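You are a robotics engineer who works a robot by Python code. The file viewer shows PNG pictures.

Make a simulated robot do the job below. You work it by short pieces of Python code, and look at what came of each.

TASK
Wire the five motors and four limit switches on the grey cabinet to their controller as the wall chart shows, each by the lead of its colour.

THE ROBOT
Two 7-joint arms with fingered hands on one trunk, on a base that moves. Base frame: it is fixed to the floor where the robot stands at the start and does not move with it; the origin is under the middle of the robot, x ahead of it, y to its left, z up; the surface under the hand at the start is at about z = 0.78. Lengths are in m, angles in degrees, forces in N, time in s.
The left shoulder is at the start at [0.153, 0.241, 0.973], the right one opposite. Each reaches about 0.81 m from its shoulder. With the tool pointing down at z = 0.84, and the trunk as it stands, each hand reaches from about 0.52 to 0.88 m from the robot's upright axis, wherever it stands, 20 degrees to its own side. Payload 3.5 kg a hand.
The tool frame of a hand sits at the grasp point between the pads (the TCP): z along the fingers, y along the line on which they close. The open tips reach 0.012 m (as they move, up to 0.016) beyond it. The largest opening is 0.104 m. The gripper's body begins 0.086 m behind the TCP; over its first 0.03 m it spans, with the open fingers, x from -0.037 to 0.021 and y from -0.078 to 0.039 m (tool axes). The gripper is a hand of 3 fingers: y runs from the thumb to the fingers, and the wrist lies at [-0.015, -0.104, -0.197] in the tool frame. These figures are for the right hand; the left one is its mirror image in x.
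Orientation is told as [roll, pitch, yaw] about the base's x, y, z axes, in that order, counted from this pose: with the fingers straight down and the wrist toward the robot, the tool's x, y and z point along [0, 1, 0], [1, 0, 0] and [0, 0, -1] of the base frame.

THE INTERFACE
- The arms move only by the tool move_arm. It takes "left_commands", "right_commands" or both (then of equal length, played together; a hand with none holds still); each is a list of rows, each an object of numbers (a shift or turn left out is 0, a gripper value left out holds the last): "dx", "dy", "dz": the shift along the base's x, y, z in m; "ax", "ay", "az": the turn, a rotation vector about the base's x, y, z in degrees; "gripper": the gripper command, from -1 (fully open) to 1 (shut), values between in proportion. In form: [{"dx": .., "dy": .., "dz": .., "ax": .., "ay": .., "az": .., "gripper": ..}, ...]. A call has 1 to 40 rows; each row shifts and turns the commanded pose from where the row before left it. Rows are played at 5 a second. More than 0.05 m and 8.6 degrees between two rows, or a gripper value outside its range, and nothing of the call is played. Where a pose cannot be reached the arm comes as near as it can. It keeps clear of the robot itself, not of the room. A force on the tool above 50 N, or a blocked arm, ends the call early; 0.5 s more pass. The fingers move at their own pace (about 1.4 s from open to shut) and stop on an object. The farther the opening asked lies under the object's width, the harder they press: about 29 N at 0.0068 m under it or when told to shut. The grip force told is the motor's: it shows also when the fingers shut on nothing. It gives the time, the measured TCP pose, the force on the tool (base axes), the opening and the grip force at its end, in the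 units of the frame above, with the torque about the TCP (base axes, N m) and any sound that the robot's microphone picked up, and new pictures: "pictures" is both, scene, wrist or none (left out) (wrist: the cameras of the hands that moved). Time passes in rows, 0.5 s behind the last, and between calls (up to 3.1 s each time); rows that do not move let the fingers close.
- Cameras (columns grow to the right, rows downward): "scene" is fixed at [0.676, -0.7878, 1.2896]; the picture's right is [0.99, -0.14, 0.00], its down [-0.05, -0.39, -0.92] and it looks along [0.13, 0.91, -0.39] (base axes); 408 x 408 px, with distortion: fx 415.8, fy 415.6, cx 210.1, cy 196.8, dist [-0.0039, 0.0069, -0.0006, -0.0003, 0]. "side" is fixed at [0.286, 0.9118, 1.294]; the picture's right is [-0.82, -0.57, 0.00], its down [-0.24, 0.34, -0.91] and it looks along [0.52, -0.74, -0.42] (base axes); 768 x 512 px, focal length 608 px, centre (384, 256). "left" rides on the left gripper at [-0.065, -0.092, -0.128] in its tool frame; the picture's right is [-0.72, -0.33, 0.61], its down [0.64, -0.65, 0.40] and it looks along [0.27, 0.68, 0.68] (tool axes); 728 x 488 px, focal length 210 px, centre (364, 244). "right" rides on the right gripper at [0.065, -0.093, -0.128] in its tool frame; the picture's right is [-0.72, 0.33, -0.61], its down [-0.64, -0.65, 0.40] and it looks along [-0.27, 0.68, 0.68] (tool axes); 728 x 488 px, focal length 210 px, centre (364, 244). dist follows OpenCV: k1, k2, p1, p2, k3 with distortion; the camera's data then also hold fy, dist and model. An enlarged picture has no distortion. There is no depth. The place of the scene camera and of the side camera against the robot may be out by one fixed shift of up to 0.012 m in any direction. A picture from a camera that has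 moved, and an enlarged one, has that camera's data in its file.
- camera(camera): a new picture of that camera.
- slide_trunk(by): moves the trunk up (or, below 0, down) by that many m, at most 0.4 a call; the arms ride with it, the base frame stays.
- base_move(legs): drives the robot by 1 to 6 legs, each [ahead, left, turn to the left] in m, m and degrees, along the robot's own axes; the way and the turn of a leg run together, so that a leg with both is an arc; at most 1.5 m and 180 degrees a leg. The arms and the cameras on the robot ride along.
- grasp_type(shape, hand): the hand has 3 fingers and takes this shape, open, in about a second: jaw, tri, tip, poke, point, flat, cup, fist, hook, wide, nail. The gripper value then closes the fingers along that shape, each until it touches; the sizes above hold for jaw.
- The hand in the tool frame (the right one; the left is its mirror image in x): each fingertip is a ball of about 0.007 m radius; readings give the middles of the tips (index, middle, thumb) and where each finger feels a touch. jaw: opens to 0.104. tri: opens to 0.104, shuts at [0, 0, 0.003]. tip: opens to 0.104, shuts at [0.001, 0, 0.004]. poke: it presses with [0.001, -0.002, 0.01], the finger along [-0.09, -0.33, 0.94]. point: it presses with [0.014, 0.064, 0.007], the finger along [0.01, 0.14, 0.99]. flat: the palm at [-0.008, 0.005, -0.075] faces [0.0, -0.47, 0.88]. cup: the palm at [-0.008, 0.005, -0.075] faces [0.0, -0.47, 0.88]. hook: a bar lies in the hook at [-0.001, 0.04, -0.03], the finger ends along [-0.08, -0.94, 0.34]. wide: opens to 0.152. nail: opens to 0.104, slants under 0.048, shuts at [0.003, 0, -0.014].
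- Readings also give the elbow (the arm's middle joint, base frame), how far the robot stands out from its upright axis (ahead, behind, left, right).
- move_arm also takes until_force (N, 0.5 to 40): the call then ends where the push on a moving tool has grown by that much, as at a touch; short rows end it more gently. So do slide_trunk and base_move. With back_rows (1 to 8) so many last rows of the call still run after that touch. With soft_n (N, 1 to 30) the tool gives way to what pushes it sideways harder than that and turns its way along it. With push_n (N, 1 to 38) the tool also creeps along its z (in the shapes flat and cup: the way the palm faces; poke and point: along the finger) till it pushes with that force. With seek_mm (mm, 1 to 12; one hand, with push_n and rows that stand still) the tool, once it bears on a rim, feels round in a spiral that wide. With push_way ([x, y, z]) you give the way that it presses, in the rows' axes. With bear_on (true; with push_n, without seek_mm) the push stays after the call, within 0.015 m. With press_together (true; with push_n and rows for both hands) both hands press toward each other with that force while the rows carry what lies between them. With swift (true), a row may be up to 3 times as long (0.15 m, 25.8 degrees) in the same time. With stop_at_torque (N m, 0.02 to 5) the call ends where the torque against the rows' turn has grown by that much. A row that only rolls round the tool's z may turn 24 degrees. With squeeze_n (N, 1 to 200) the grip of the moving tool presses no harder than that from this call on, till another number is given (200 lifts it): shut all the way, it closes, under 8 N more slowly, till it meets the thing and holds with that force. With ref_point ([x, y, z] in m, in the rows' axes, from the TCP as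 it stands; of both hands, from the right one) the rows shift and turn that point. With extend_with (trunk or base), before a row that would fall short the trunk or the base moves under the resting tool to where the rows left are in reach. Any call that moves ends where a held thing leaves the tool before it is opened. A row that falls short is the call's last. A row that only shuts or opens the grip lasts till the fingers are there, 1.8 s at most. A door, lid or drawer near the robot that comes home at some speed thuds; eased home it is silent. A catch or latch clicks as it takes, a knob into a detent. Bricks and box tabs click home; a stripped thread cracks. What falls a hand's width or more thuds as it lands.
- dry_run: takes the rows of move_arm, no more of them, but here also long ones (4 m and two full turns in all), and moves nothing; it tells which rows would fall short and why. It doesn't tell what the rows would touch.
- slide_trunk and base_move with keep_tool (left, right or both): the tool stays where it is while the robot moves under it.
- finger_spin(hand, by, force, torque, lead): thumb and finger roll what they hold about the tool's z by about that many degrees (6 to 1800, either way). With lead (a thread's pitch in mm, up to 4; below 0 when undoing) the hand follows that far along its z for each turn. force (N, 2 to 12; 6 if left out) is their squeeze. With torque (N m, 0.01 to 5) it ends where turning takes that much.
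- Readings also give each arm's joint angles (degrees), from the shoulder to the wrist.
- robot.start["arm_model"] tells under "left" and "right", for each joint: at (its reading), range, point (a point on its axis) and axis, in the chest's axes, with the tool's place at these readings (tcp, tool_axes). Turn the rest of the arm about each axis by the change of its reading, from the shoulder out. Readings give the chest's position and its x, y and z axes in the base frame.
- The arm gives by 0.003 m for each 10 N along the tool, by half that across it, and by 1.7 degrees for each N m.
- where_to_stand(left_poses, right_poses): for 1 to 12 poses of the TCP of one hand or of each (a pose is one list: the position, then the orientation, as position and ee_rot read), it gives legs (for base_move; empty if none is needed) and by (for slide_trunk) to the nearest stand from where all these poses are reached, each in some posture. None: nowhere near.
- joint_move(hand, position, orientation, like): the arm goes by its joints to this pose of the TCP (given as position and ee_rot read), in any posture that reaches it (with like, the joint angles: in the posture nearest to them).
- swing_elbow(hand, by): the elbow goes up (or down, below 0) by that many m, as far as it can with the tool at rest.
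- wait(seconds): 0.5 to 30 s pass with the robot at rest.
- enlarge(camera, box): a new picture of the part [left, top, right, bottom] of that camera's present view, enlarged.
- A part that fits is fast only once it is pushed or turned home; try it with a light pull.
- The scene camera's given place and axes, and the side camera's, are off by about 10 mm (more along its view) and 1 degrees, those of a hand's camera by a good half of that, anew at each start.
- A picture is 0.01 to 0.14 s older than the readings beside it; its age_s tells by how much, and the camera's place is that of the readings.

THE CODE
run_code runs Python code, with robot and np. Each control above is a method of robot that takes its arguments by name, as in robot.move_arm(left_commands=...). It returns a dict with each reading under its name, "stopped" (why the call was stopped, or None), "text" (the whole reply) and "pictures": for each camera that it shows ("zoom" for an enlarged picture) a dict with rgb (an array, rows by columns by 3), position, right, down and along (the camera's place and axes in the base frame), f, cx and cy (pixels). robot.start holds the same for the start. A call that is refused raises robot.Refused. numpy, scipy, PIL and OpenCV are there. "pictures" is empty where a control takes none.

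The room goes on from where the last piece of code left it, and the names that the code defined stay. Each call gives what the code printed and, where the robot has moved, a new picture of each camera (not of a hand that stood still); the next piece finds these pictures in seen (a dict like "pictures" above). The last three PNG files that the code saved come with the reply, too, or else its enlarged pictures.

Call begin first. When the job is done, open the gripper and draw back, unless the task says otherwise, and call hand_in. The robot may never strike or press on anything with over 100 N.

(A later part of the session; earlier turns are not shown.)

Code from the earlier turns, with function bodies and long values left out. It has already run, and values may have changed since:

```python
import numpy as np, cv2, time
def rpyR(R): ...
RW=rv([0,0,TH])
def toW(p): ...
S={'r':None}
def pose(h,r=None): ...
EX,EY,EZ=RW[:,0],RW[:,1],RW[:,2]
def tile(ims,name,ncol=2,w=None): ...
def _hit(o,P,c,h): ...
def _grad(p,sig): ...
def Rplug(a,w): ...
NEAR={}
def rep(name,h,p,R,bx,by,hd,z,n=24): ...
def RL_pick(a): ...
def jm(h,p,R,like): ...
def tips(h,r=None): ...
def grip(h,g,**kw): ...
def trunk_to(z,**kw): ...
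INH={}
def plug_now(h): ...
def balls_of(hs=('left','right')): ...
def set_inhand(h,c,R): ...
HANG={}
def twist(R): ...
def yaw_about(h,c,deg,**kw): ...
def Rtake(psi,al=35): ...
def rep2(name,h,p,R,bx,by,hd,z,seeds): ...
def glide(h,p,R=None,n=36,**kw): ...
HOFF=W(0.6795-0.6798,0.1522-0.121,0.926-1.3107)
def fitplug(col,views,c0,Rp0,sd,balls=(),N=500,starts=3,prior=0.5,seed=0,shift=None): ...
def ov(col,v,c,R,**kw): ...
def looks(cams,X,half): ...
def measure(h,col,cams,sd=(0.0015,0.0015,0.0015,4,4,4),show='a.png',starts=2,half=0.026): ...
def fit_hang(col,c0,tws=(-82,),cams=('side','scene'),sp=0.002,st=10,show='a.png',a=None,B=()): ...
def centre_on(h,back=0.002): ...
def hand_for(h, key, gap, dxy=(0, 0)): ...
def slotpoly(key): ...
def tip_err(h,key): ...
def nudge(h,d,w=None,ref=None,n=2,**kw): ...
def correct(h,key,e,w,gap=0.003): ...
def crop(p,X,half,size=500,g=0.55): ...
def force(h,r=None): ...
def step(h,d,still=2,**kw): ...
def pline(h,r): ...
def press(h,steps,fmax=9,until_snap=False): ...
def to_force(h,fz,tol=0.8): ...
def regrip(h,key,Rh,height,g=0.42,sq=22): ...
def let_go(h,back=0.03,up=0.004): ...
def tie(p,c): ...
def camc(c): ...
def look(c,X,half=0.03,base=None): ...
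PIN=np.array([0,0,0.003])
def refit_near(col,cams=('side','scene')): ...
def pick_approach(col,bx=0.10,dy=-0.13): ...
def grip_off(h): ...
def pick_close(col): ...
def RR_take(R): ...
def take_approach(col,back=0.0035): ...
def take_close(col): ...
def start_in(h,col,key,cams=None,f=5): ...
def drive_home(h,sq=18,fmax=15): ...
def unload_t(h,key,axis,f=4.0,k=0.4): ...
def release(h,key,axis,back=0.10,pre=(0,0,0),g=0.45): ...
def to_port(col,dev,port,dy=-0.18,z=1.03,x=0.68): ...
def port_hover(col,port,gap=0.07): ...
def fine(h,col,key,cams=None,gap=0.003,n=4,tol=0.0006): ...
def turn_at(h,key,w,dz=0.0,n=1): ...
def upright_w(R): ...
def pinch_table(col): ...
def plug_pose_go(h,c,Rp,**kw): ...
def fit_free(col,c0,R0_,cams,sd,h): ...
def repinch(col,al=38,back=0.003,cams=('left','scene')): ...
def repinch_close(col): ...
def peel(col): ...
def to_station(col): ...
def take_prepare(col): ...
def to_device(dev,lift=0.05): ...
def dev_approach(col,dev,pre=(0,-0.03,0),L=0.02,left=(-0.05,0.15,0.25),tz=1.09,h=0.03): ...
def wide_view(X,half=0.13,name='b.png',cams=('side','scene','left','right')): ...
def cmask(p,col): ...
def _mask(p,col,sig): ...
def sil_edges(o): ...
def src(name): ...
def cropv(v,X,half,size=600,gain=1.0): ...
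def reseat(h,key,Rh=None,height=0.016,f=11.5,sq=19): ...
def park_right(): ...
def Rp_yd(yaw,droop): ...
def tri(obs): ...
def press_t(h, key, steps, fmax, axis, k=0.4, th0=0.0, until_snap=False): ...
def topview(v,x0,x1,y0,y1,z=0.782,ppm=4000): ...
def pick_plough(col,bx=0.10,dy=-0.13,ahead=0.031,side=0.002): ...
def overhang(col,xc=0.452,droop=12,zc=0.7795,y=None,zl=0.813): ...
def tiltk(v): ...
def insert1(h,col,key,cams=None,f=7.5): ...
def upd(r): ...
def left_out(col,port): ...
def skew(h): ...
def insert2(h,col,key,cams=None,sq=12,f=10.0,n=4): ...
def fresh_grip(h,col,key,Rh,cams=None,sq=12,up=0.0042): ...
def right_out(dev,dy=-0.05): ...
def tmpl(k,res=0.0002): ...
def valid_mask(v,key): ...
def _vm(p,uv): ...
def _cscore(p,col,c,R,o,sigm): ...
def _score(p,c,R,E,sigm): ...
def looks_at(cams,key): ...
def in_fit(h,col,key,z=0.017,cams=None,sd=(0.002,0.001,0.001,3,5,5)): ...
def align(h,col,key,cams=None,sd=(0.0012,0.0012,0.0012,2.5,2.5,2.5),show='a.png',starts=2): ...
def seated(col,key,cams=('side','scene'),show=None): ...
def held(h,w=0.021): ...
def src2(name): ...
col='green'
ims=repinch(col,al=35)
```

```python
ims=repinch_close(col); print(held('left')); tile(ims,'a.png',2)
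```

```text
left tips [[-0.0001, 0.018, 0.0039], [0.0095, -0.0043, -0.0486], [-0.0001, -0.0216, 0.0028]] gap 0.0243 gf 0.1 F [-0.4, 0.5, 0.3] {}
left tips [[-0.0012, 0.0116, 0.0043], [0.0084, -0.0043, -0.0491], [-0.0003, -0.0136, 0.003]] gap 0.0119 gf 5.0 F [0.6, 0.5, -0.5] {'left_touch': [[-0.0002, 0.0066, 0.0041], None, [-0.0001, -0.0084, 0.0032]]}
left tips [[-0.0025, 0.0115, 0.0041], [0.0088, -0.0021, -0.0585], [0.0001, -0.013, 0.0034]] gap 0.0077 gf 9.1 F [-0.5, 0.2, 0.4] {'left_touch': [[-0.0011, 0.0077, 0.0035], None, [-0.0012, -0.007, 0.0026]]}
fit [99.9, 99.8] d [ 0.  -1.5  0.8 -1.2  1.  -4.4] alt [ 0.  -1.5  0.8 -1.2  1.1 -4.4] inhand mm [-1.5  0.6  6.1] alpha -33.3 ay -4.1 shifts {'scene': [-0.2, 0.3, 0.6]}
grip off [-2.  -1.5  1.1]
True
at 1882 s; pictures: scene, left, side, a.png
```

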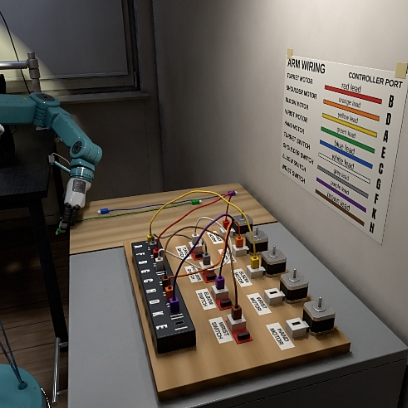

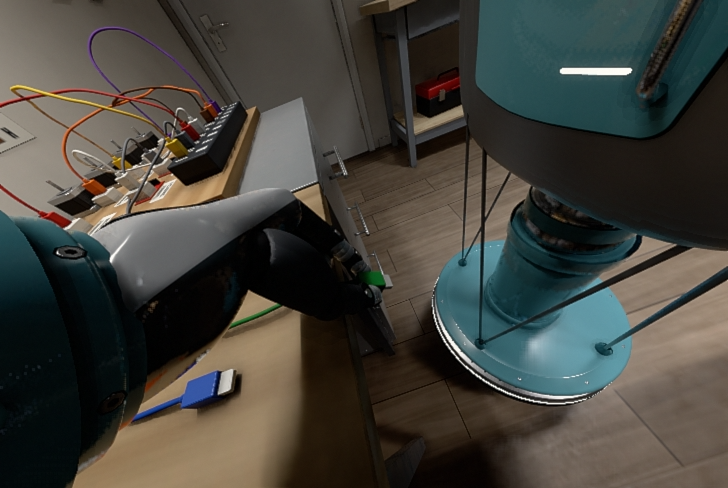

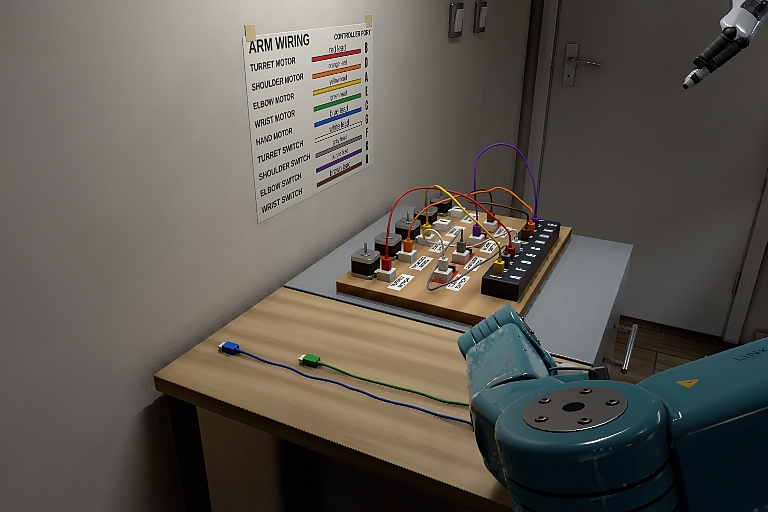

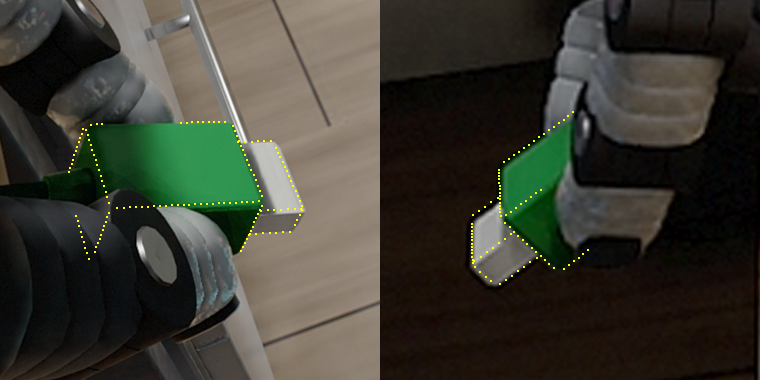

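```python
src2('grip_off')
gs=[]
for i in range(5): step('left',np.zeros(3),1); gs.append(grip_off('left'))
print(np.round(gs,1),np.round(np.mean(gs,0),2))
```

```text
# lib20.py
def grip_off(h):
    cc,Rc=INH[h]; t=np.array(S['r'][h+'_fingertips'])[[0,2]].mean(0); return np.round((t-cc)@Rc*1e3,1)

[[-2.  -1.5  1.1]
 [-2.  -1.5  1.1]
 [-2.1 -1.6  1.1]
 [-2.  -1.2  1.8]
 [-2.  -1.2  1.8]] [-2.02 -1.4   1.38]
at 1885 s; pictures: scene, side
```

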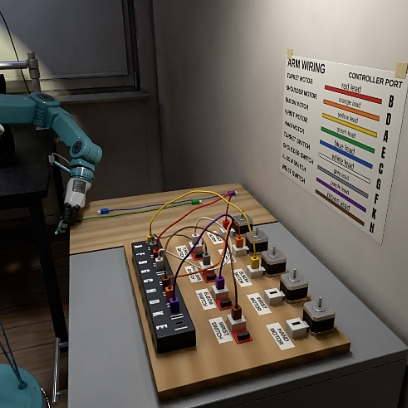

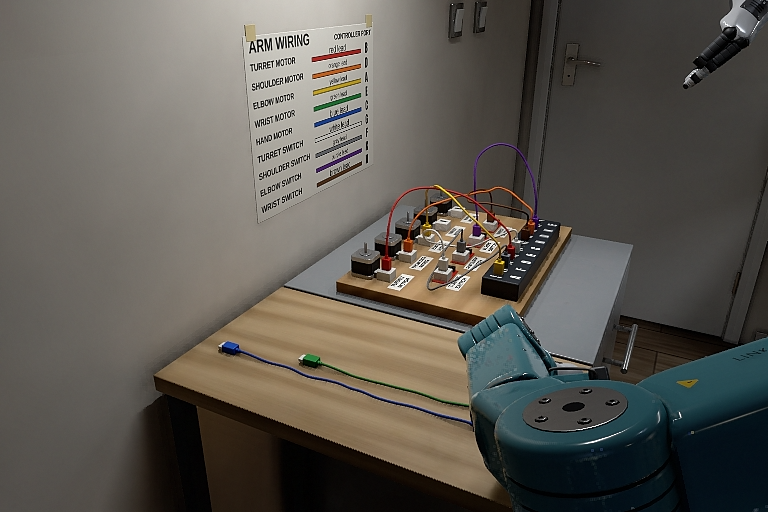

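```python
c,R=plug_now('left'); HANG['c'],HANG['R']=c,R
grip('left',1,squeeze_n=5); grip('left',0.4); step('left',np.zeros(3),3)
nudge('left',-R[:,0]*0.0014-R[:,2]*0.0013+R[:,1]*0.001); step('left',np.zeros(3),2)
ims=fit_free(col,c,R,('left','scene'),(0.0012,0.0012,0.0012,3,4,4),'left')
e=HANG['c']-HANG['R'][:,0]*0.0035-tips('left')[[0,2]].mean(0); print(np.round(e@HANG['R']*1e3,1))
ims+=repinch_close(col); gs=[]
for i in range(4): step('left',np.zeros(3),2); gs.append(grip_off('left'))
print(np.round(np.mean(gs,0),2),held('left')); tile(ims,'a.png',4)
```

```text
left tips [[-0.0005, 0.0118, 0.0044], [0.0096, -0.0015, -0.0595], [-0.0007, -0.0124, 0.0031]] gap 0.0072 gf 5.4 F [-0.3, 0.1, -0.2] {'left_touch': [[-0.0011, 0.0071, 0.0038], None, [-0.0012, -0.0087, 0.0035]]}
left tips [[-0.001, 0.0239, 0.0048], [0.0089, -0.0044, -0.0486], [0.0003, -0.0239, 0.0029]] gap 0.0292 gf 0.0 F [0.3, -0.3, -0.3] {}
free [0.4527 0.2237 0.7686] axis [-0.87 -0.05 -0.48] w [ 0.07 -1.   -0.02] [133, 133] {'scene': [-0.6, 0.7, 1.5]}
[ 0.  -0.7  1.3]
left tips [[-0.0006, 0.0164, 0.0034], [0.0096, -0.0038, -0.0495], [-0.0001, -0.0179, 0.0025]] gap 0.0273 gf 0.2 F [0.1, 0.5, 0.4] {}
left tips [[-0.0008, 0.0125, 0.0039], [0.0086, -0.003, -0.0493], [-0.0004, -0.0136, 0.003]] gap 0.0091 gf 5.3 F [0.3, -0.5, 0.0] {'left_touch': [[0.0, 0.0069, 0.0042], None, [0.0005, -0.0073, 0.0025]]}
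left tips [[-0.0029, 0.0114, 0.0054], [0.0092, -0.0022, -0.0586], [-0.0009, -0.0124, 0.0043]] gap 0.0055 gf 8.9 F [-1.0, -0.2, 0.6] {'left_touch': [[-0.0014, 0.0075, 0.0057], None, [0.0003, -0.0072, 0.0034]]}
fit [108.7, 108.6] d [ 0.   0.   0.9  0.9  1.3 -1. ] alt [ 0.   0.   0.9  1.   1.4 -1. ] inhand mm [-4.2 -0.8  5.5] alpha -34.7 ay -1.9 shifts {'scene': [-0.9, 0.2, 0.5]}
grip off [-1.8  0.2 -1.5]
[-2.  -0.4 -2.4] True
at 1895 s; pictures: scene, left, side, a.png
```

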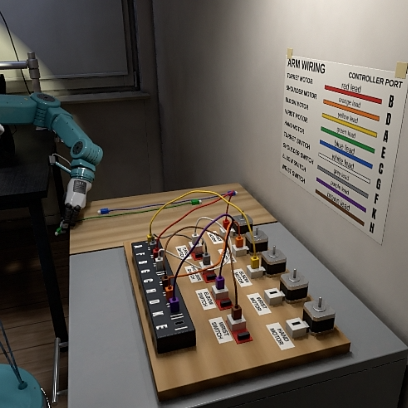

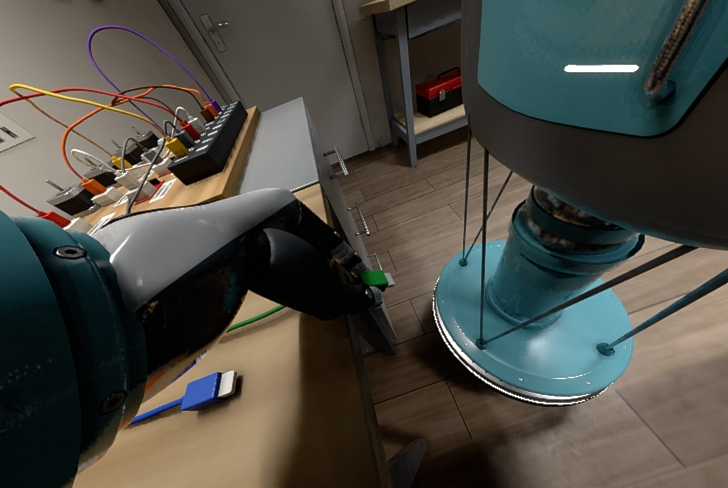

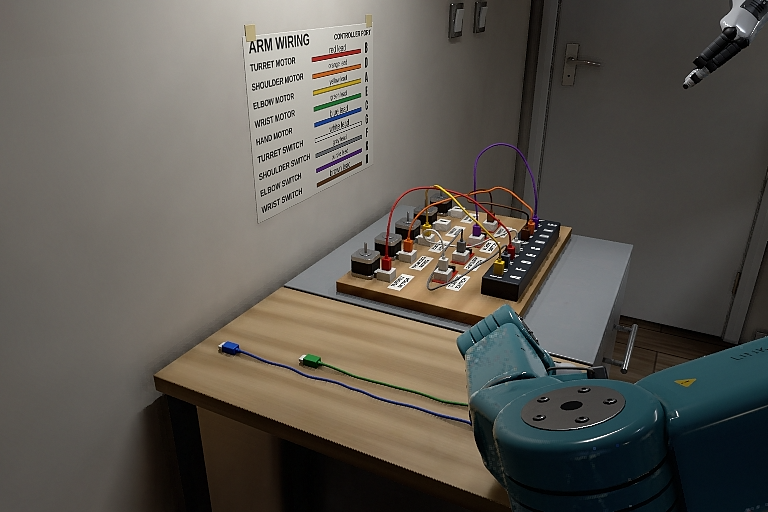

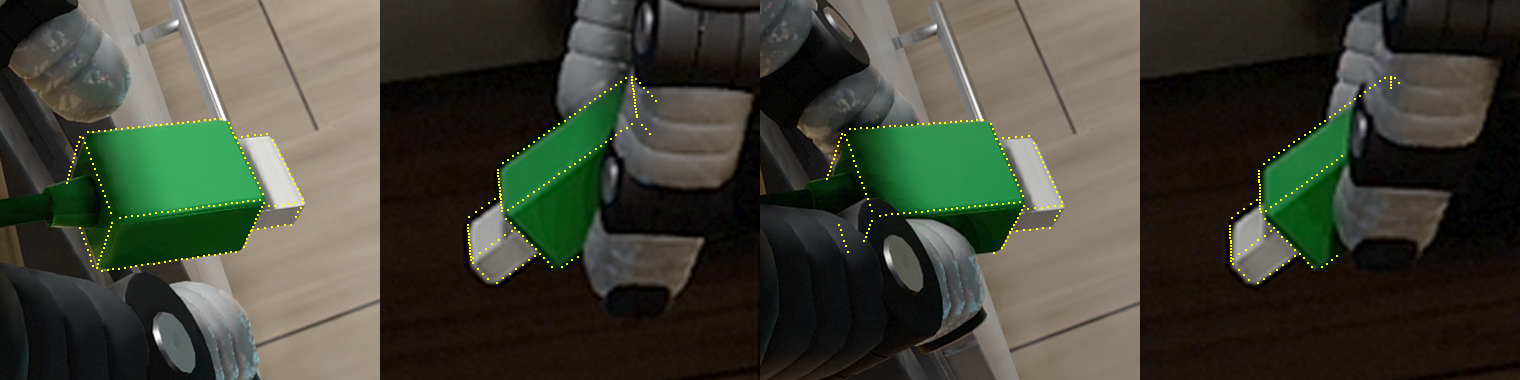

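```python
def avg_off(h,col,cams,n=4):
    gs=[];ih=[];tp=[]
    for i in range(n):
        nudge(h,EZ*0.0015*(1 if i%2==0 else -1),n=1); step(h,np.zeros(3),1)
        ims=measure(h,col,cams,show=None,sd=(0.0015,0.0015,0.0015,3,4,4),starts=1); gs.append(grip_off(h)); ih.append(INH[h][0]*1e3); tp.append(np.array(S['r'][h+'_fingertips'])[[0,2]]*1e3)
    print(np.round(gs,1).tolist(),'mean',np.round(np.mean(gs,0),2),'inhand',np.round(np.mean(ih,0),1),'tips',np.round(np.mean(tp,0),1).tolist()); return ims
ims=avg_off('left',col,['left','scene']); tile(ims,'a.png',2)
```

```text
fit [110.6] d [ 0.   0.4 -0.8 -1.7  0.6  1.6] alt [ 0.   0.4 -0.8 -1.7  0.6  1.6] inhand mm [-3.5 -0.4  5.9] alpha -34.1 ay -0.3 shifts {'scene': [-0.2, 0.1, 0.3]}
fit [111.4] d [-0.2 -0.2  0.2  0.  -0.2 -0. ] alt [-0.2 -0.2  0.2  0.  -0.2 -0. ] inhand mm [-3.6 -0.6  5.6] alpha -34.4 ay -0.3 shifts {'scene': [-0.5, 0.2, 0.5]}
fit [111.8] d [ 0.1  0.2 -0.2 -0.  -0.4 -0.4] alt [ 0.1  0.2 -0.2 -0.  -0.4 -0.4] inhand mm [-3.5 -0.4  5.8] alpha -34.8 ay -0.7 shifts {'scene': [-0.6, 0.1, 0.4]}
fit [112.0] d [-0.1 -0.1  0.1 -0.1  0.1  0. ] alt [-0.1 -0.1  0.1 -0.1  0.1  0. ] inhand mm [-3.5 -0.6  5.7] alpha -34.7 ay -0.7 shifts {'scene': [0.0, 0.2, 0.4]}
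[[-2.0, -0.6, -1.6], [-1.8, -0.4, -1.9], [-2.7, -1.0, -1.8], [-2.1, -0.8, -2.2]] mean [-2.15 -0.7  -1.88] inhand [-3.5 -0.5  5.8] tips [[-1.2, 10.4, 6.1], [-0.4, -12.7, 4.0]]
at 1899 s; pictures: scene, side, a.png
```

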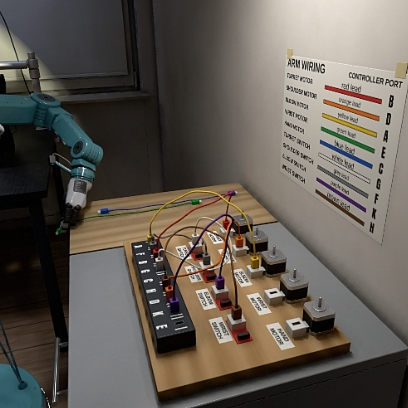

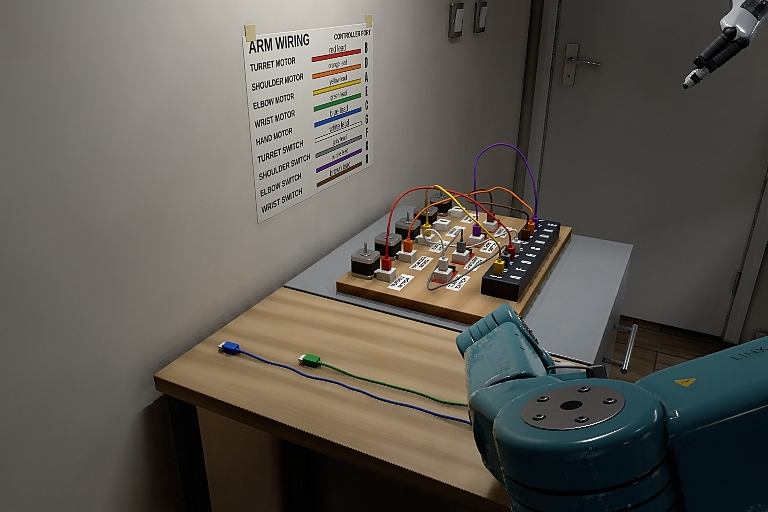

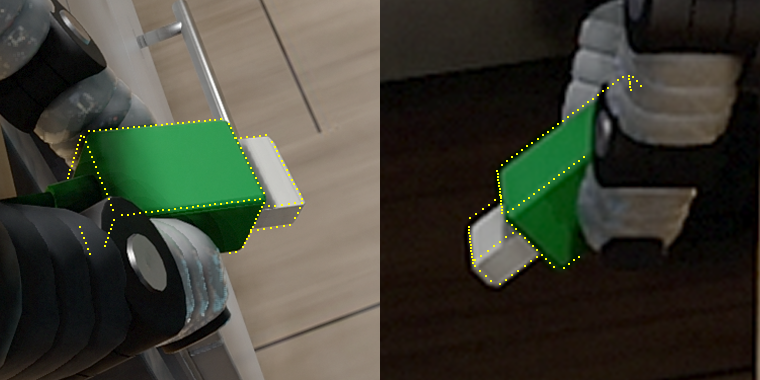

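```python
def recentre(col,back=0.0038,h='left',cams=('left','scene')):
    c,R=plug_now(h); HANG['c'],HANG['R']=c,R
    grip(h,1,squeeze_n=5); grip(h,0.45); step(h,np.zeros(3),3)
    for it in range(5):
        ims=fit_free(col,HANG['c'],HANG['R'],cams,(0.0012,0.0012,0.0012,3,4,4),h)
        p,Rh=pose(h); e=HANG['c']-HANG['R'][:,0]*back-(p+Rh@PIN); el=e@HANG['R']; print(' e',np.round(el*1e3,1),'inhand',np.round((HANG['c']-p)@Rh*1e3,1))
        if it and abs(el[2])<0.0005 and abs(el[0])<0.001 and abs(el[1])<0.002: break
        nudge(h,e*0.7,n=1); step(h,np.zeros(3),2)
    return ims
print(PIN); ims=recentre(col); ims+=repinch_close(col); ims+=avg_off('left',col,['left','scene'],n=2); tile(ims,'a.png',3)
```

```text
[0.    0.    0.003]
left tips [[-0.0013, 0.0116, 0.0048], [0.0092, -0.0022, -0.0586], [-0.001, -0.0131, 0.0025]] gap 0.0055 gf 5.4 F [0.1, 0.5, 0.4] {'left_touch': [[-0.0016, 0.0077, 0.0053], None, [-0.0011, -0.0063, 0.0034]]}
left tips [[0.0002, 0.0219, 0.0037], [0.0077, -0.0032, -0.0488], [0.0, -0.023, 0.0029]] gap 0.027 gf 0.1 F [0.7, 0.3, 0.0] {}
free [0.4525 0.2229 0.7683] axis [-0.87 -0.06 -0.49] w [ 0.1  -0.99 -0.04] [135, 135] {'scene': [-0.0, 0.5, 1.1]}
 e [1.3 1.5 0.7] inhand [-3.6  1.5  6.8]
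free [0.4527 0.2225 0.7683] axis [-0.87 -0.07 -0.49] w [ 0.09 -1.   -0.02] [132, 132] {'scene': [-0.1, 0.6, 1.4]}
 e [0.1 0.8 0. ] inhand [-2.3  0.8  6.2]
left tips [[-0.0005, 0.0197, 0.004], [0.008, -0.0048, -0.0466], [-0.0007, -0.0214, 0.0028]] gap 0.0244 gf 0.0 F [0.1, -0.3, 0.7] {}
left tips [[-0.0006, 0.0109, 0.0038], [0.0081, -0.0041, -0.0509], [-0.0007, -0.0155, 0.0027]] gap 0.0093 gf 4.9 F [-0.6, 0.1, 0.1] {'left_touch': [[-0.0005, 0.0056, 0.0036], None, [0.0, -0.0083, 0.0036]]}
left tips [[-0.0015, 0.0102, 0.005], [0.0084, -0.0023, -0.0583], [0.0001, -0.014, 0.0031]] gap 0.0094 gf 8.5 F [0.4, 0.7, -0.1] {'left_touch': [[-0.0012, 0.0058, 0.0045], None, [0.0002, -0.009, 0.0031]]}
fit [110.0, 109.8] d [-0.5 -2.2  1.3 -1.4 -0.3 -2.8] alt [-0.5 -2.2  1.3 -1.4 -0.3 -2.9] inhand mm [-3.  -1.3  5. ] alpha -36.3 ay -2.8 shifts {'scene': [-0.1, 0.3, 0.7]}
grip off [-2.1 -0.6 -1.3]
fit [109.0] d [ 0.1 -0.3  0.  -0.9  0.8 -1.2] alt [ 0.1 -0.3  0.  -0.9  0.8 -1.2] inhand mm [-3.1 -1.6  5. ] alpha -35.5 ay -3.9 shifts {'scene': [-0.1, 0.2, 0.3]}
fit [106.4] d [-0.1 -0.1  0.  -0.5  0.8 -0.2] alt [-0.1 -0.1  0.  -0.5  0.8 -0.2] inhand mm [-3.1 -1.7  5. ] alpha -34.7 ay -4.1 shifts {'scene': [-1.4, -0.0, 0.2]}
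[[-2.3, -0.7, -1.7], [-2.3, -0.6, -1.7]] mean [-2.3  -0.65 -1.7 ] inhand [-3.1 -1.7  5. ] tips [[-0.8, 9.6, 5.0], [0.1, -14.0, 3.1]]
at 1909 s; pictures: scene, side, a.png
```

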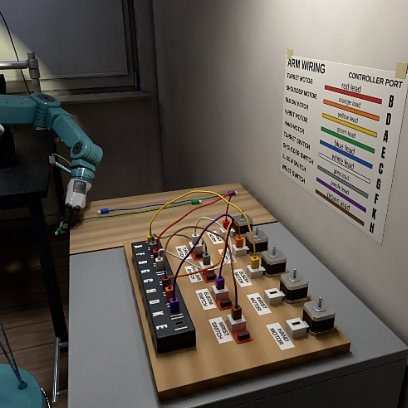

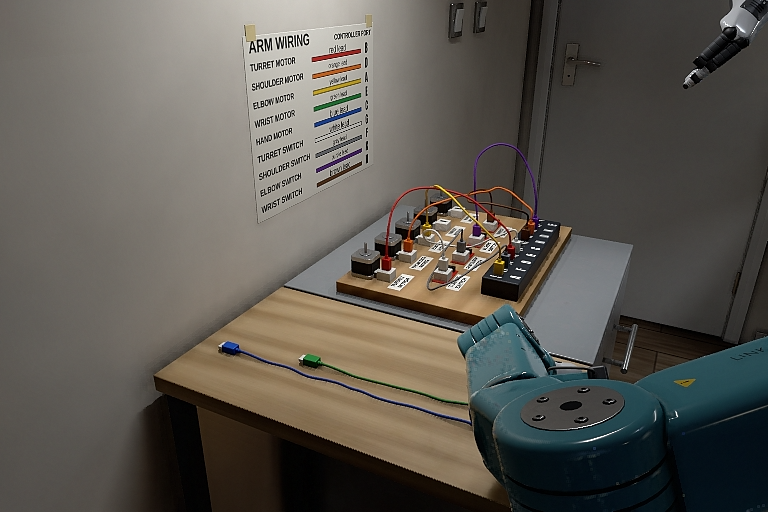

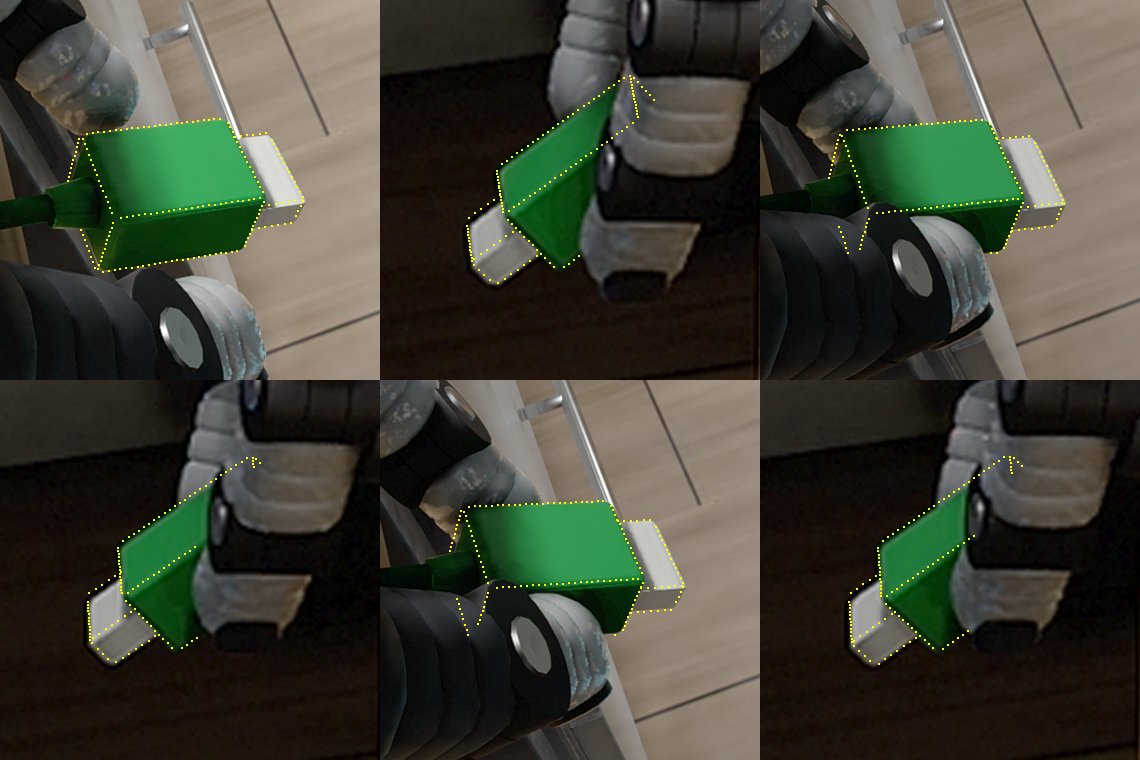

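```python
def shift_pinch(col,h='left',da=0.0,dt=0.0,dw=0.0):
    c,R=plug_now(h); HANG['c'],HANG['R']=c,R
    grip(h,1,squeeze_n=5); grip(h,0.55); step(h,np.zeros(3),2)
    nudge(h,R[:,0]*da+R[:,2]*dt+R[:,1]*dw,n=1); step(h,np.zeros(3),2)
    set_inhand(h,c,R); grip(h,1,squeeze_n=5); step(h,np.zeros(3)); grip(h,1,squeeze_n=9)
shift_pinch(col,da=-0.0007,dt=0.0012); ims=avg_off('left',col,['left','scene'],n=2); tile(ims,'a.png',3); print(held('left'))
```

```text
left tips [[-0.0014, 0.0107, 0.0035], [0.0084, -0.0023, -0.0583], [0.0003, -0.014, 0.0029]] gap 0.0086 gf 5.6 F [0.1, -0.5, 0.2] {'left_touch': [[-0.0001, 0.0064, 0.0041], None, [0.0, -0.0083, 0.0028]]}
left tips [[-0.0001, 0.0194, 0.0045], [0.0094, -0.0034, -0.0513], [0.0007, -0.0205, 0.0036]] gap 0.0231 gf 0.2 F [0.3, 0.7, 0.2] {}
left tips [[0.0002, 0.0136, 0.0042], [0.0076, -0.003, -0.0485], [-0.0009, -0.0125, 0.0031]] gap 0.0119 gf 5.3 F [-0.1, 0.7, 0.1] {'left_touch': [[0.0007, 0.0079, 0.004], None, [0.0003, -0.0064, 0.0027]]}
left tips [[-0.0014, 0.0126, 0.0037], [0.0084, -0.0013, -0.0576], [-0.0012, -0.0113, 0.0033]] gap 0.0118 gf 9.3 F [-0.5, 0.3, -0.1] {'left_touch': [[0.0006, 0.0082, 0.0038], None, [0.0004, -0.0063, 0.0028]]}
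fit [105.2] d [-0.4  1.8  0.8  1.  -0.4  2.7] alt [-0.4  1.8  0.8  1.  -0.4  2.7] inhand mm [-2.8  0.8  5.9] alpha -35.0 ay -1.4 shifts {'scene': [-1.0, 0.1, 0.3]}
fit [104.4] d [ 0.2  0.2 -0.3  0.1 -0.3 -0.2] alt [ 0.2  0.2 -0.3  0.1 -0.3 -0.2] inhand mm [-2.7  1.1  6.2] alpha -35.3 ay -1.6 shifts {'scene': [-1.7, -0.1, 0.2]}
[[-2.8, -0.3, 0.1], [-3.0, -0.5, 0.4]] mean [-2.9  -0.4   0.25] inhand [-2.7  1.   6. ] tips [[-1.4, 12.6, 3.7], [-1.2, -11.3, 3.3]]
True
at 1917 s; pictures: scene, left, side, a.png
```

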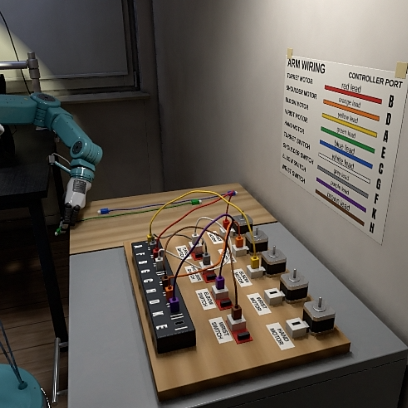

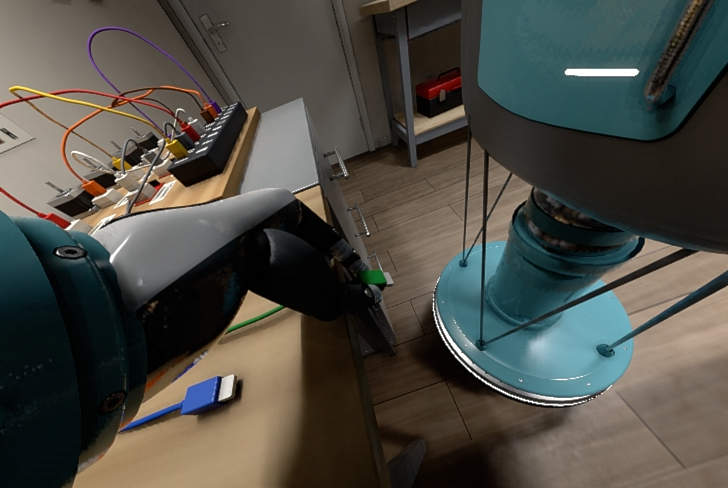

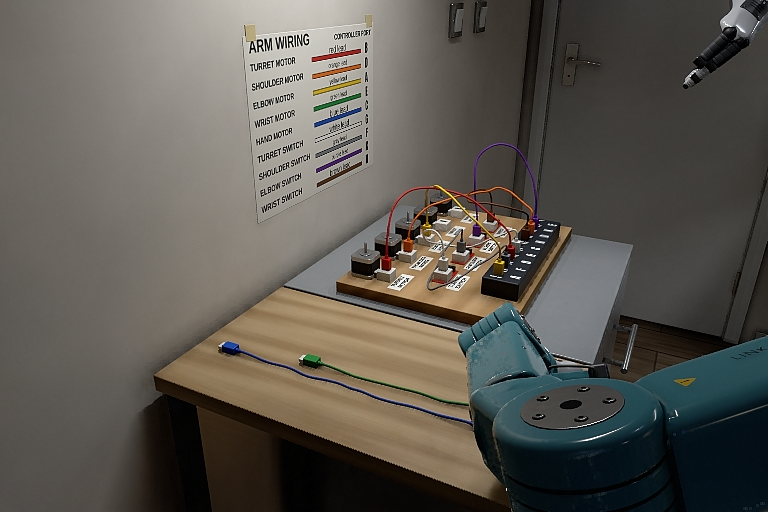

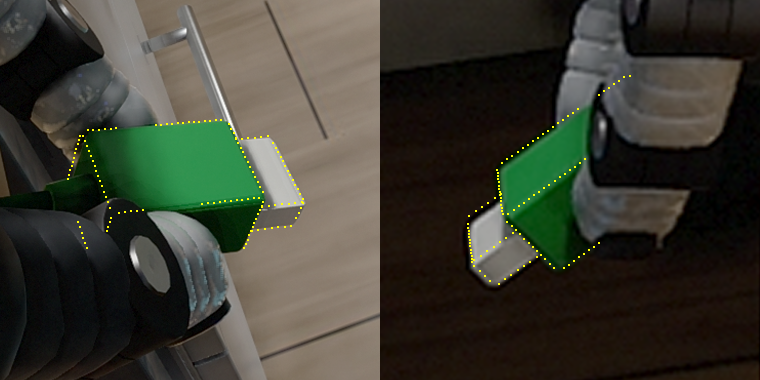

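```python
peel(col); print(held('left'))
if held('left'): ims=to_station(col); tile(ims,'a.png',3)
```

```text
left W [0.6902 0.1939 1.3096] rpyW [-89.9  -0.   -0.1] F [-0.2, -1.0, -0.6] gap 0.0115 gf 9.2 q [140.9, 48.0, -101.6, 95.9, 132.8, -14.3, 73.9] elbW [0.39 0.58 1.22]
chest [0.1391, 0.1544, 1.1685] None
True
base [ 0.1104  0.166  -0.6   ] None
left W [0.696  0.0449 1.3839] rpyW [-90.1  -0.7  -0.1] F [-0.1, -0.2, -0.9] gap 0.0115 gf 9.0 q [109.7, 15.6, -64.9, 80.3, 65.1, -32.4, 116.4] elbW [0.48 0.46 1.23]
hang [0.6957 0.0834 1.0077] twist 74.3 axis [ 0.023 -0.039 -0.999] [(76, -55), (99, 18), (99, 74)] {'side': [-0.3, 0.0, -0.5], 'scene': [0.3, 0.1, 0.5]}
at 1945 s; pictures: scene, right, left, side, a.png
```

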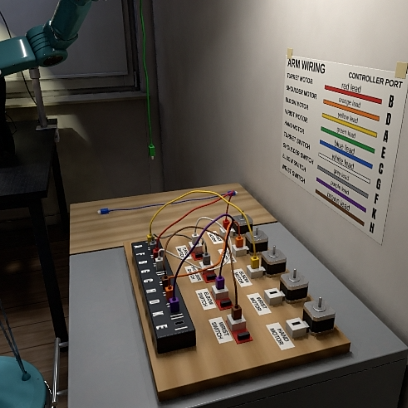

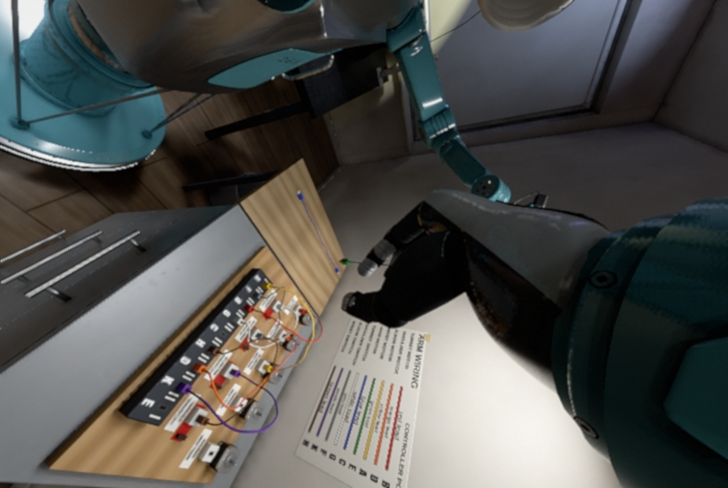

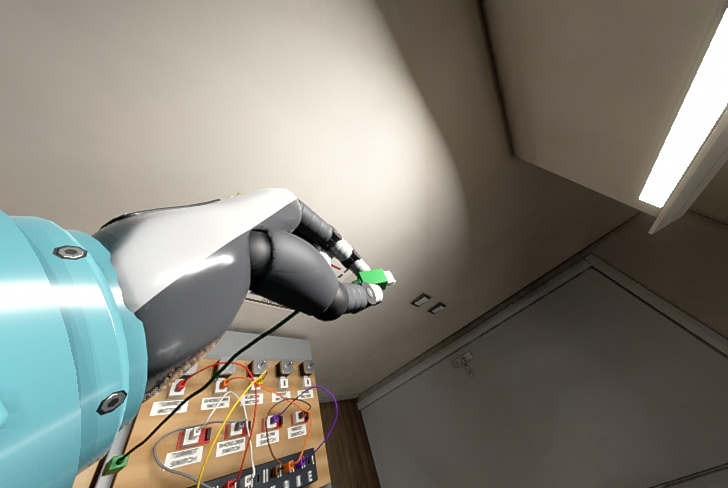

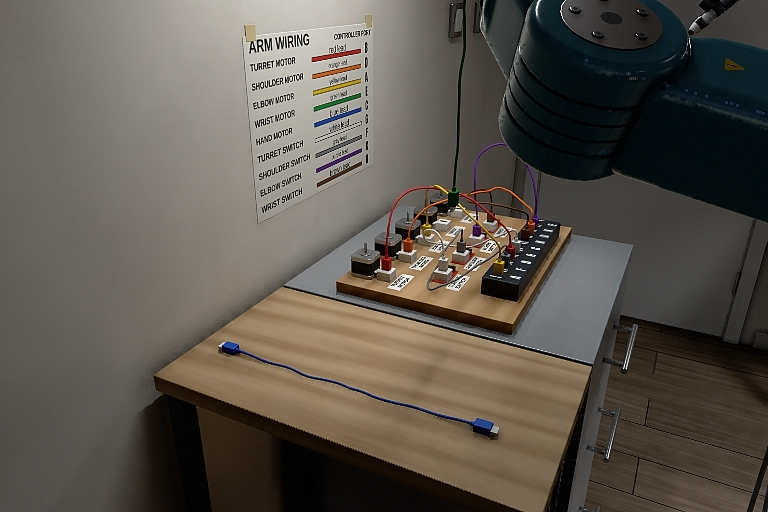

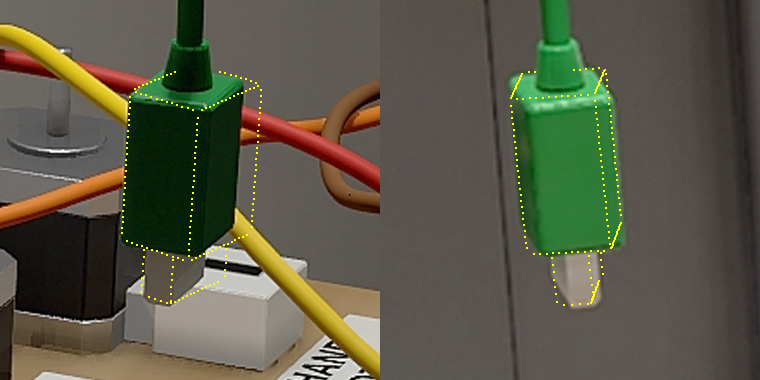

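```python
src2('fit_hang'); src2('RR_take')
ims=[]
for i in range(3):
    upd(robot.wait(seconds=3)); ims+=fit_hang(col,pose('left')[0]+HOFF,(-75,-45,0,45,75),sp=0.004,st=14,show=None)
tile(ims,'a.png',4)
```

```text
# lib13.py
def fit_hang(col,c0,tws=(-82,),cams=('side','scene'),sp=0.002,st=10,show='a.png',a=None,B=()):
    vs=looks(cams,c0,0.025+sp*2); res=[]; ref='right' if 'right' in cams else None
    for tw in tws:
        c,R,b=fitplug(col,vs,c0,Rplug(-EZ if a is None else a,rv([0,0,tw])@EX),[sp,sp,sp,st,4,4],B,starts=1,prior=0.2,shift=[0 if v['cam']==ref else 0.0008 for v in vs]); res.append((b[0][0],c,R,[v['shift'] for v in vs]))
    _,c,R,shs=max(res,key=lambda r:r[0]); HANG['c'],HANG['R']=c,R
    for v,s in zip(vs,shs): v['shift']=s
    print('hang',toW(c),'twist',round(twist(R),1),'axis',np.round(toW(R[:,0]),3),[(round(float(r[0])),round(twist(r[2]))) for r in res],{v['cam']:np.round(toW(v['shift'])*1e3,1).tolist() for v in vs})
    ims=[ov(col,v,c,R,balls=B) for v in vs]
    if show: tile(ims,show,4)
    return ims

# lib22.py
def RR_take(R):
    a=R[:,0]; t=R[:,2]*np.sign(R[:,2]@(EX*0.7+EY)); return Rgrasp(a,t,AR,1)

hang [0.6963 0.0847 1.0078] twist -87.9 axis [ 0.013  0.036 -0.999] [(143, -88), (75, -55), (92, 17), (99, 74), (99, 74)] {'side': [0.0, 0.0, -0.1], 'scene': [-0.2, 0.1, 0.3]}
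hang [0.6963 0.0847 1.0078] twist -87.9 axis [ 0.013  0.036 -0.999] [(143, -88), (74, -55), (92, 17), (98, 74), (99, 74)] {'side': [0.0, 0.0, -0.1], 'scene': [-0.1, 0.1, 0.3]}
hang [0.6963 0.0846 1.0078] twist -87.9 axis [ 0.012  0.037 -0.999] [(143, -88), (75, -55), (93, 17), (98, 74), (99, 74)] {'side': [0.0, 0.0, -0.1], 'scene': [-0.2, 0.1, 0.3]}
at 1954 s; pictures: scene, side, a.png
```

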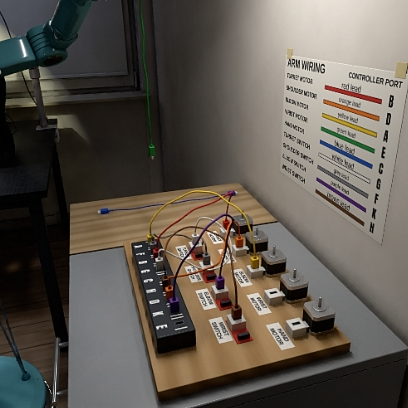

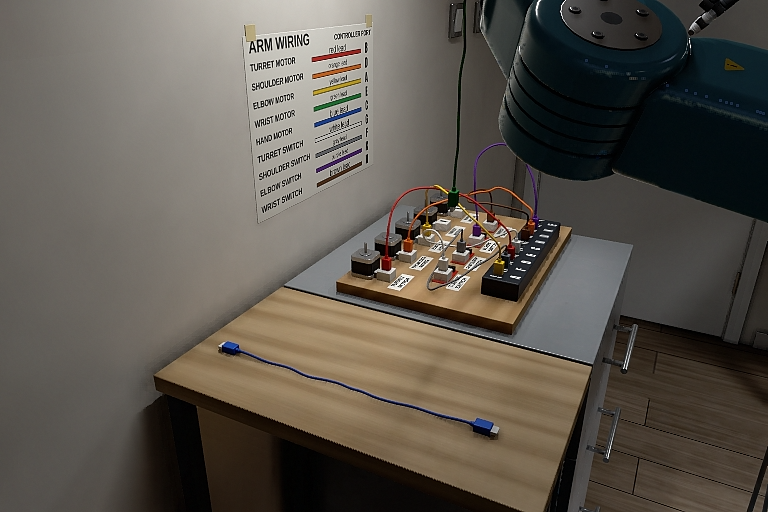

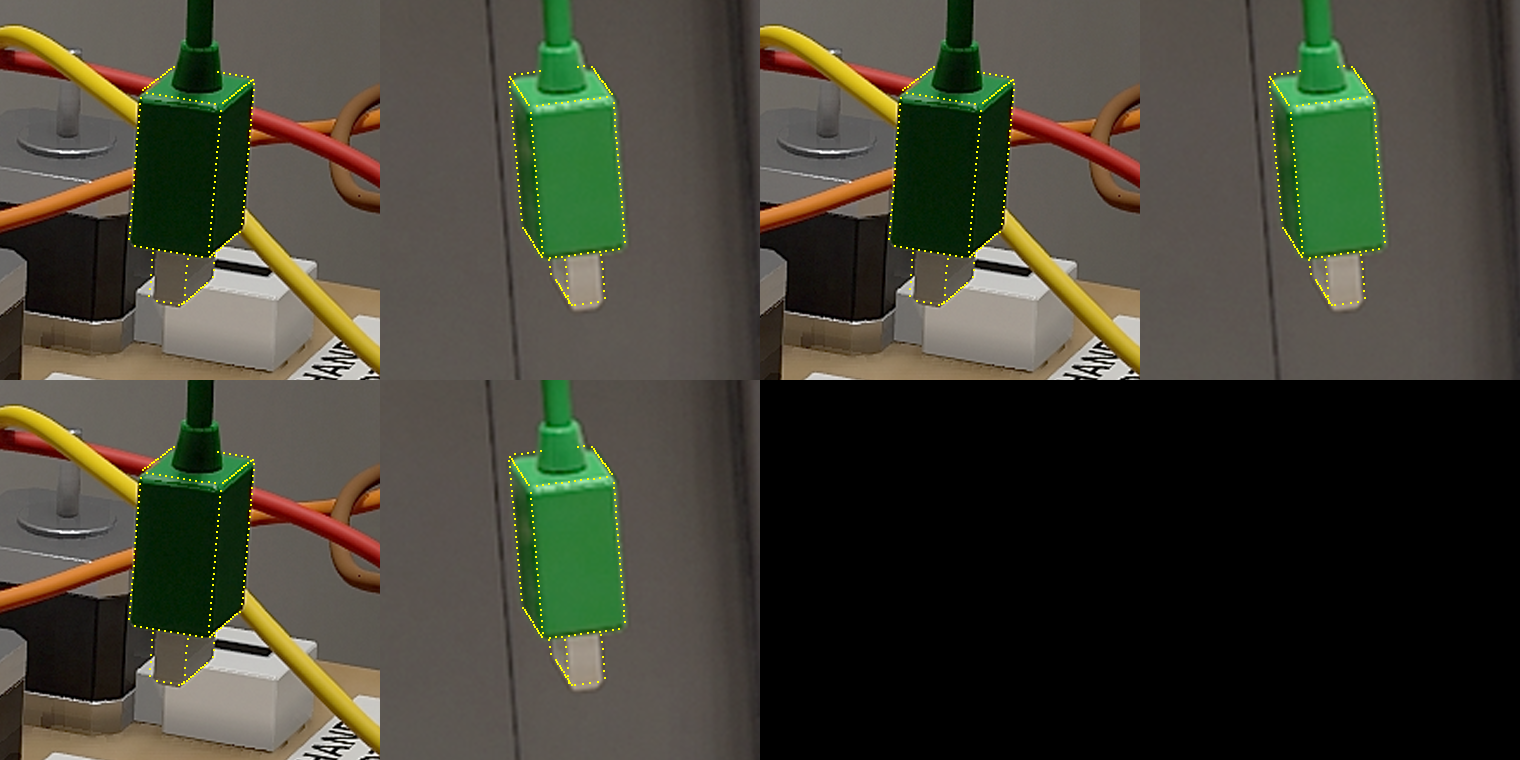

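```python
take_prepare(col); ims=take_approach(col,back=0.004); tile(ims,'a.png',3)
```

```text
psi -88
right tips [[0.0, 0.0251, 0.0036], [-0.0089, -0.0034, -0.0473], [-0.0009, -0.0255, 0.0026]] gap 0.0346 gf 0.1 F [-0.5, 0.6, 0.0] {'left_touch': [[-0.0009, 0.0066, 0.0042], None, [-0.0002, -0.0082, 0.003]]}
right W [0.5866 0.1354 1.0201] rpyW [-33.1  -0.9   2.1] F [0.4, -0.3, 0.0] gap 0.035 gf 0.0 q [115.1, -0.8, -102.4, 98.2, 66.8, -106.6, 80.7] elbW [ 0.47 -0.05  1.25]
right W [0.6942 0.0871 1.0124] rpyW [-32.9  -0.8   2.1] F [-0.3, -0.8, -0.1] gap 0.035 gf 0.0 q [107.6, 6.2, -97.7, 82.2, 52.9, -99.6, 59.5] elbW [ 0.48 -0.09  1.21]
hang [0.697  0.0788 1.0063] twist -85.4 axis [ 0.01  -0.001 -1.   ] [(225, -85)] {'side': [-0.1, -0.0, -0.0], 'scene': [-1.3, 0.6, 1.4], 'right': [0.0, 0.0, 0.0]}
  e (a,w,t) mm [-0.6  6.4 -2.3]
hang [0.6973 0.0774 1.0065] twist -85.7 axis [ 0.01  -0.012 -1.   ] [(230, -86)] {'side': [0.0, 0.2, -0.6], 'scene': [-1.8, 0.7, 1.5], 'right': [0.0, 0.0, 0.0]}
  e (a,w,t) mm [ 1.6  2.9 -2.4]
hang [0.6974 0.0784 1.0067] twist -85.4 axis [ 0.007 -0.005 -1.   ] [(223, -85)] {'side': [-0.4, -0.0, -0.3], 'scene': [-1.5, 0.5, 0.9], 'right': [0.0, 0.0, 0.0]}
  e (a,w,t) mm [-1.7  0.3  0.2]
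at 1974 s; pictures: scene, right, side, a.png
```

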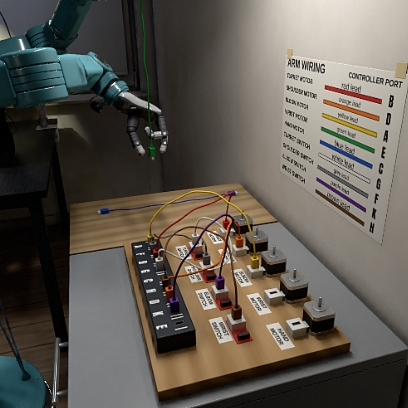

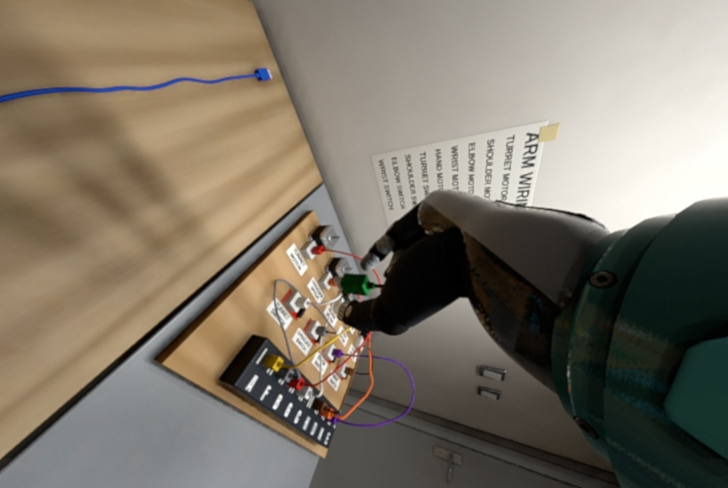

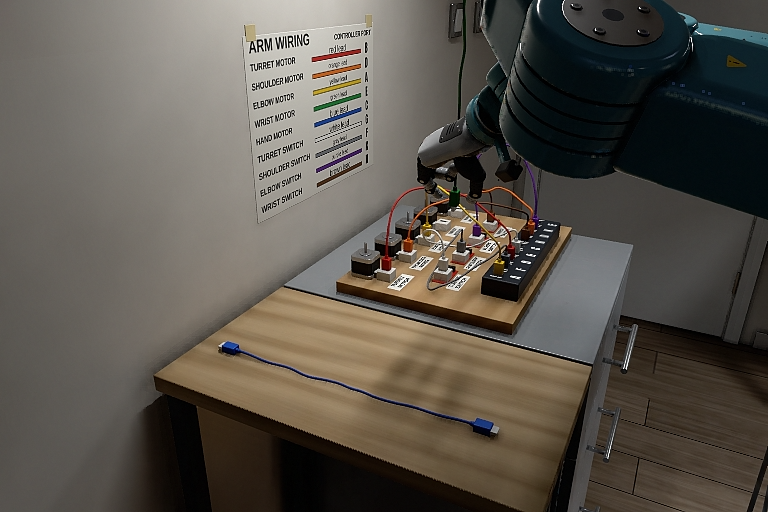

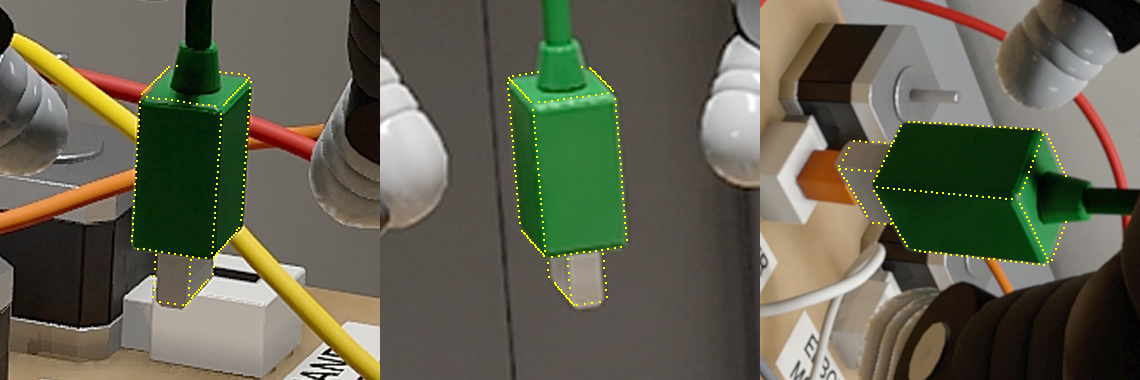

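```python
nudge('right',EZ*0.0012,n=1); upd(robot.wait(seconds=1)); ims=take_close(col); tile(ims,'a.png',3); print(held('left'),held('right'))
```

```text
right tips [[0.0019, 0.0163, 0.0025], [-0.0089, -0.0042, -0.0491], [0.0, -0.0174, 0.0018]] gap 0.0261 gf 0.0 F [0.3, 0.6, 0.4] {'left_touch': [[-0.0005, 0.0083, 0.0041], None, [-0.0016, -0.0074, 0.003]]}
right tips [[0.001, 0.0092, 0.0042], [-0.0094, -0.0038, -0.0496], [-0.0003, -0.0143, 0.0034]] gap 0.0085 gf 5.0 F [-0.3, 0.9, 0.2] {'left_touch': [[-0.0011, 0.0071, 0.004], None, [-0.0007, -0.0068, 0.0038]], 'right_touch': [[0.0005, 0.0041, 0.0038], None, [-0.0003, -0.0078, 0.0031]]}
right tips [[0.0013, 0.0073, 0.0034], [-0.0092, -0.0024, -0.0583], [0.0001, -0.0129, 0.0028]] gap 0.0065 gf 9.3 F [0.2, -0.4, -0.2] {'left_touch': [[-0.001, 0.0079, 0.004], None, [-0.0009, -0.007, 0.0027]], 'right_touch': [[0.0013, 0.0044, 0.0042], None, [-0.0001, -0.0081, 0.0037]]}
fit [171.3, 171.3] d [-0.2 -0.1  2.2 -0.6 -1.8  3.2] alt [-0.2 -0.1  2.1 -0.6 -1.8  3.2] inhand mm [ 1.4 -2.   6.5] alpha 29.4 ay -2.0 shifts {'side': [0.2, 0.3, -0.6], 'scene': [-0.8, 0.2, 0.4]}
grip off [-3.2 -1.1  0.9]
True False
at 1980 s; pictures: scene, right, side, a.png
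```

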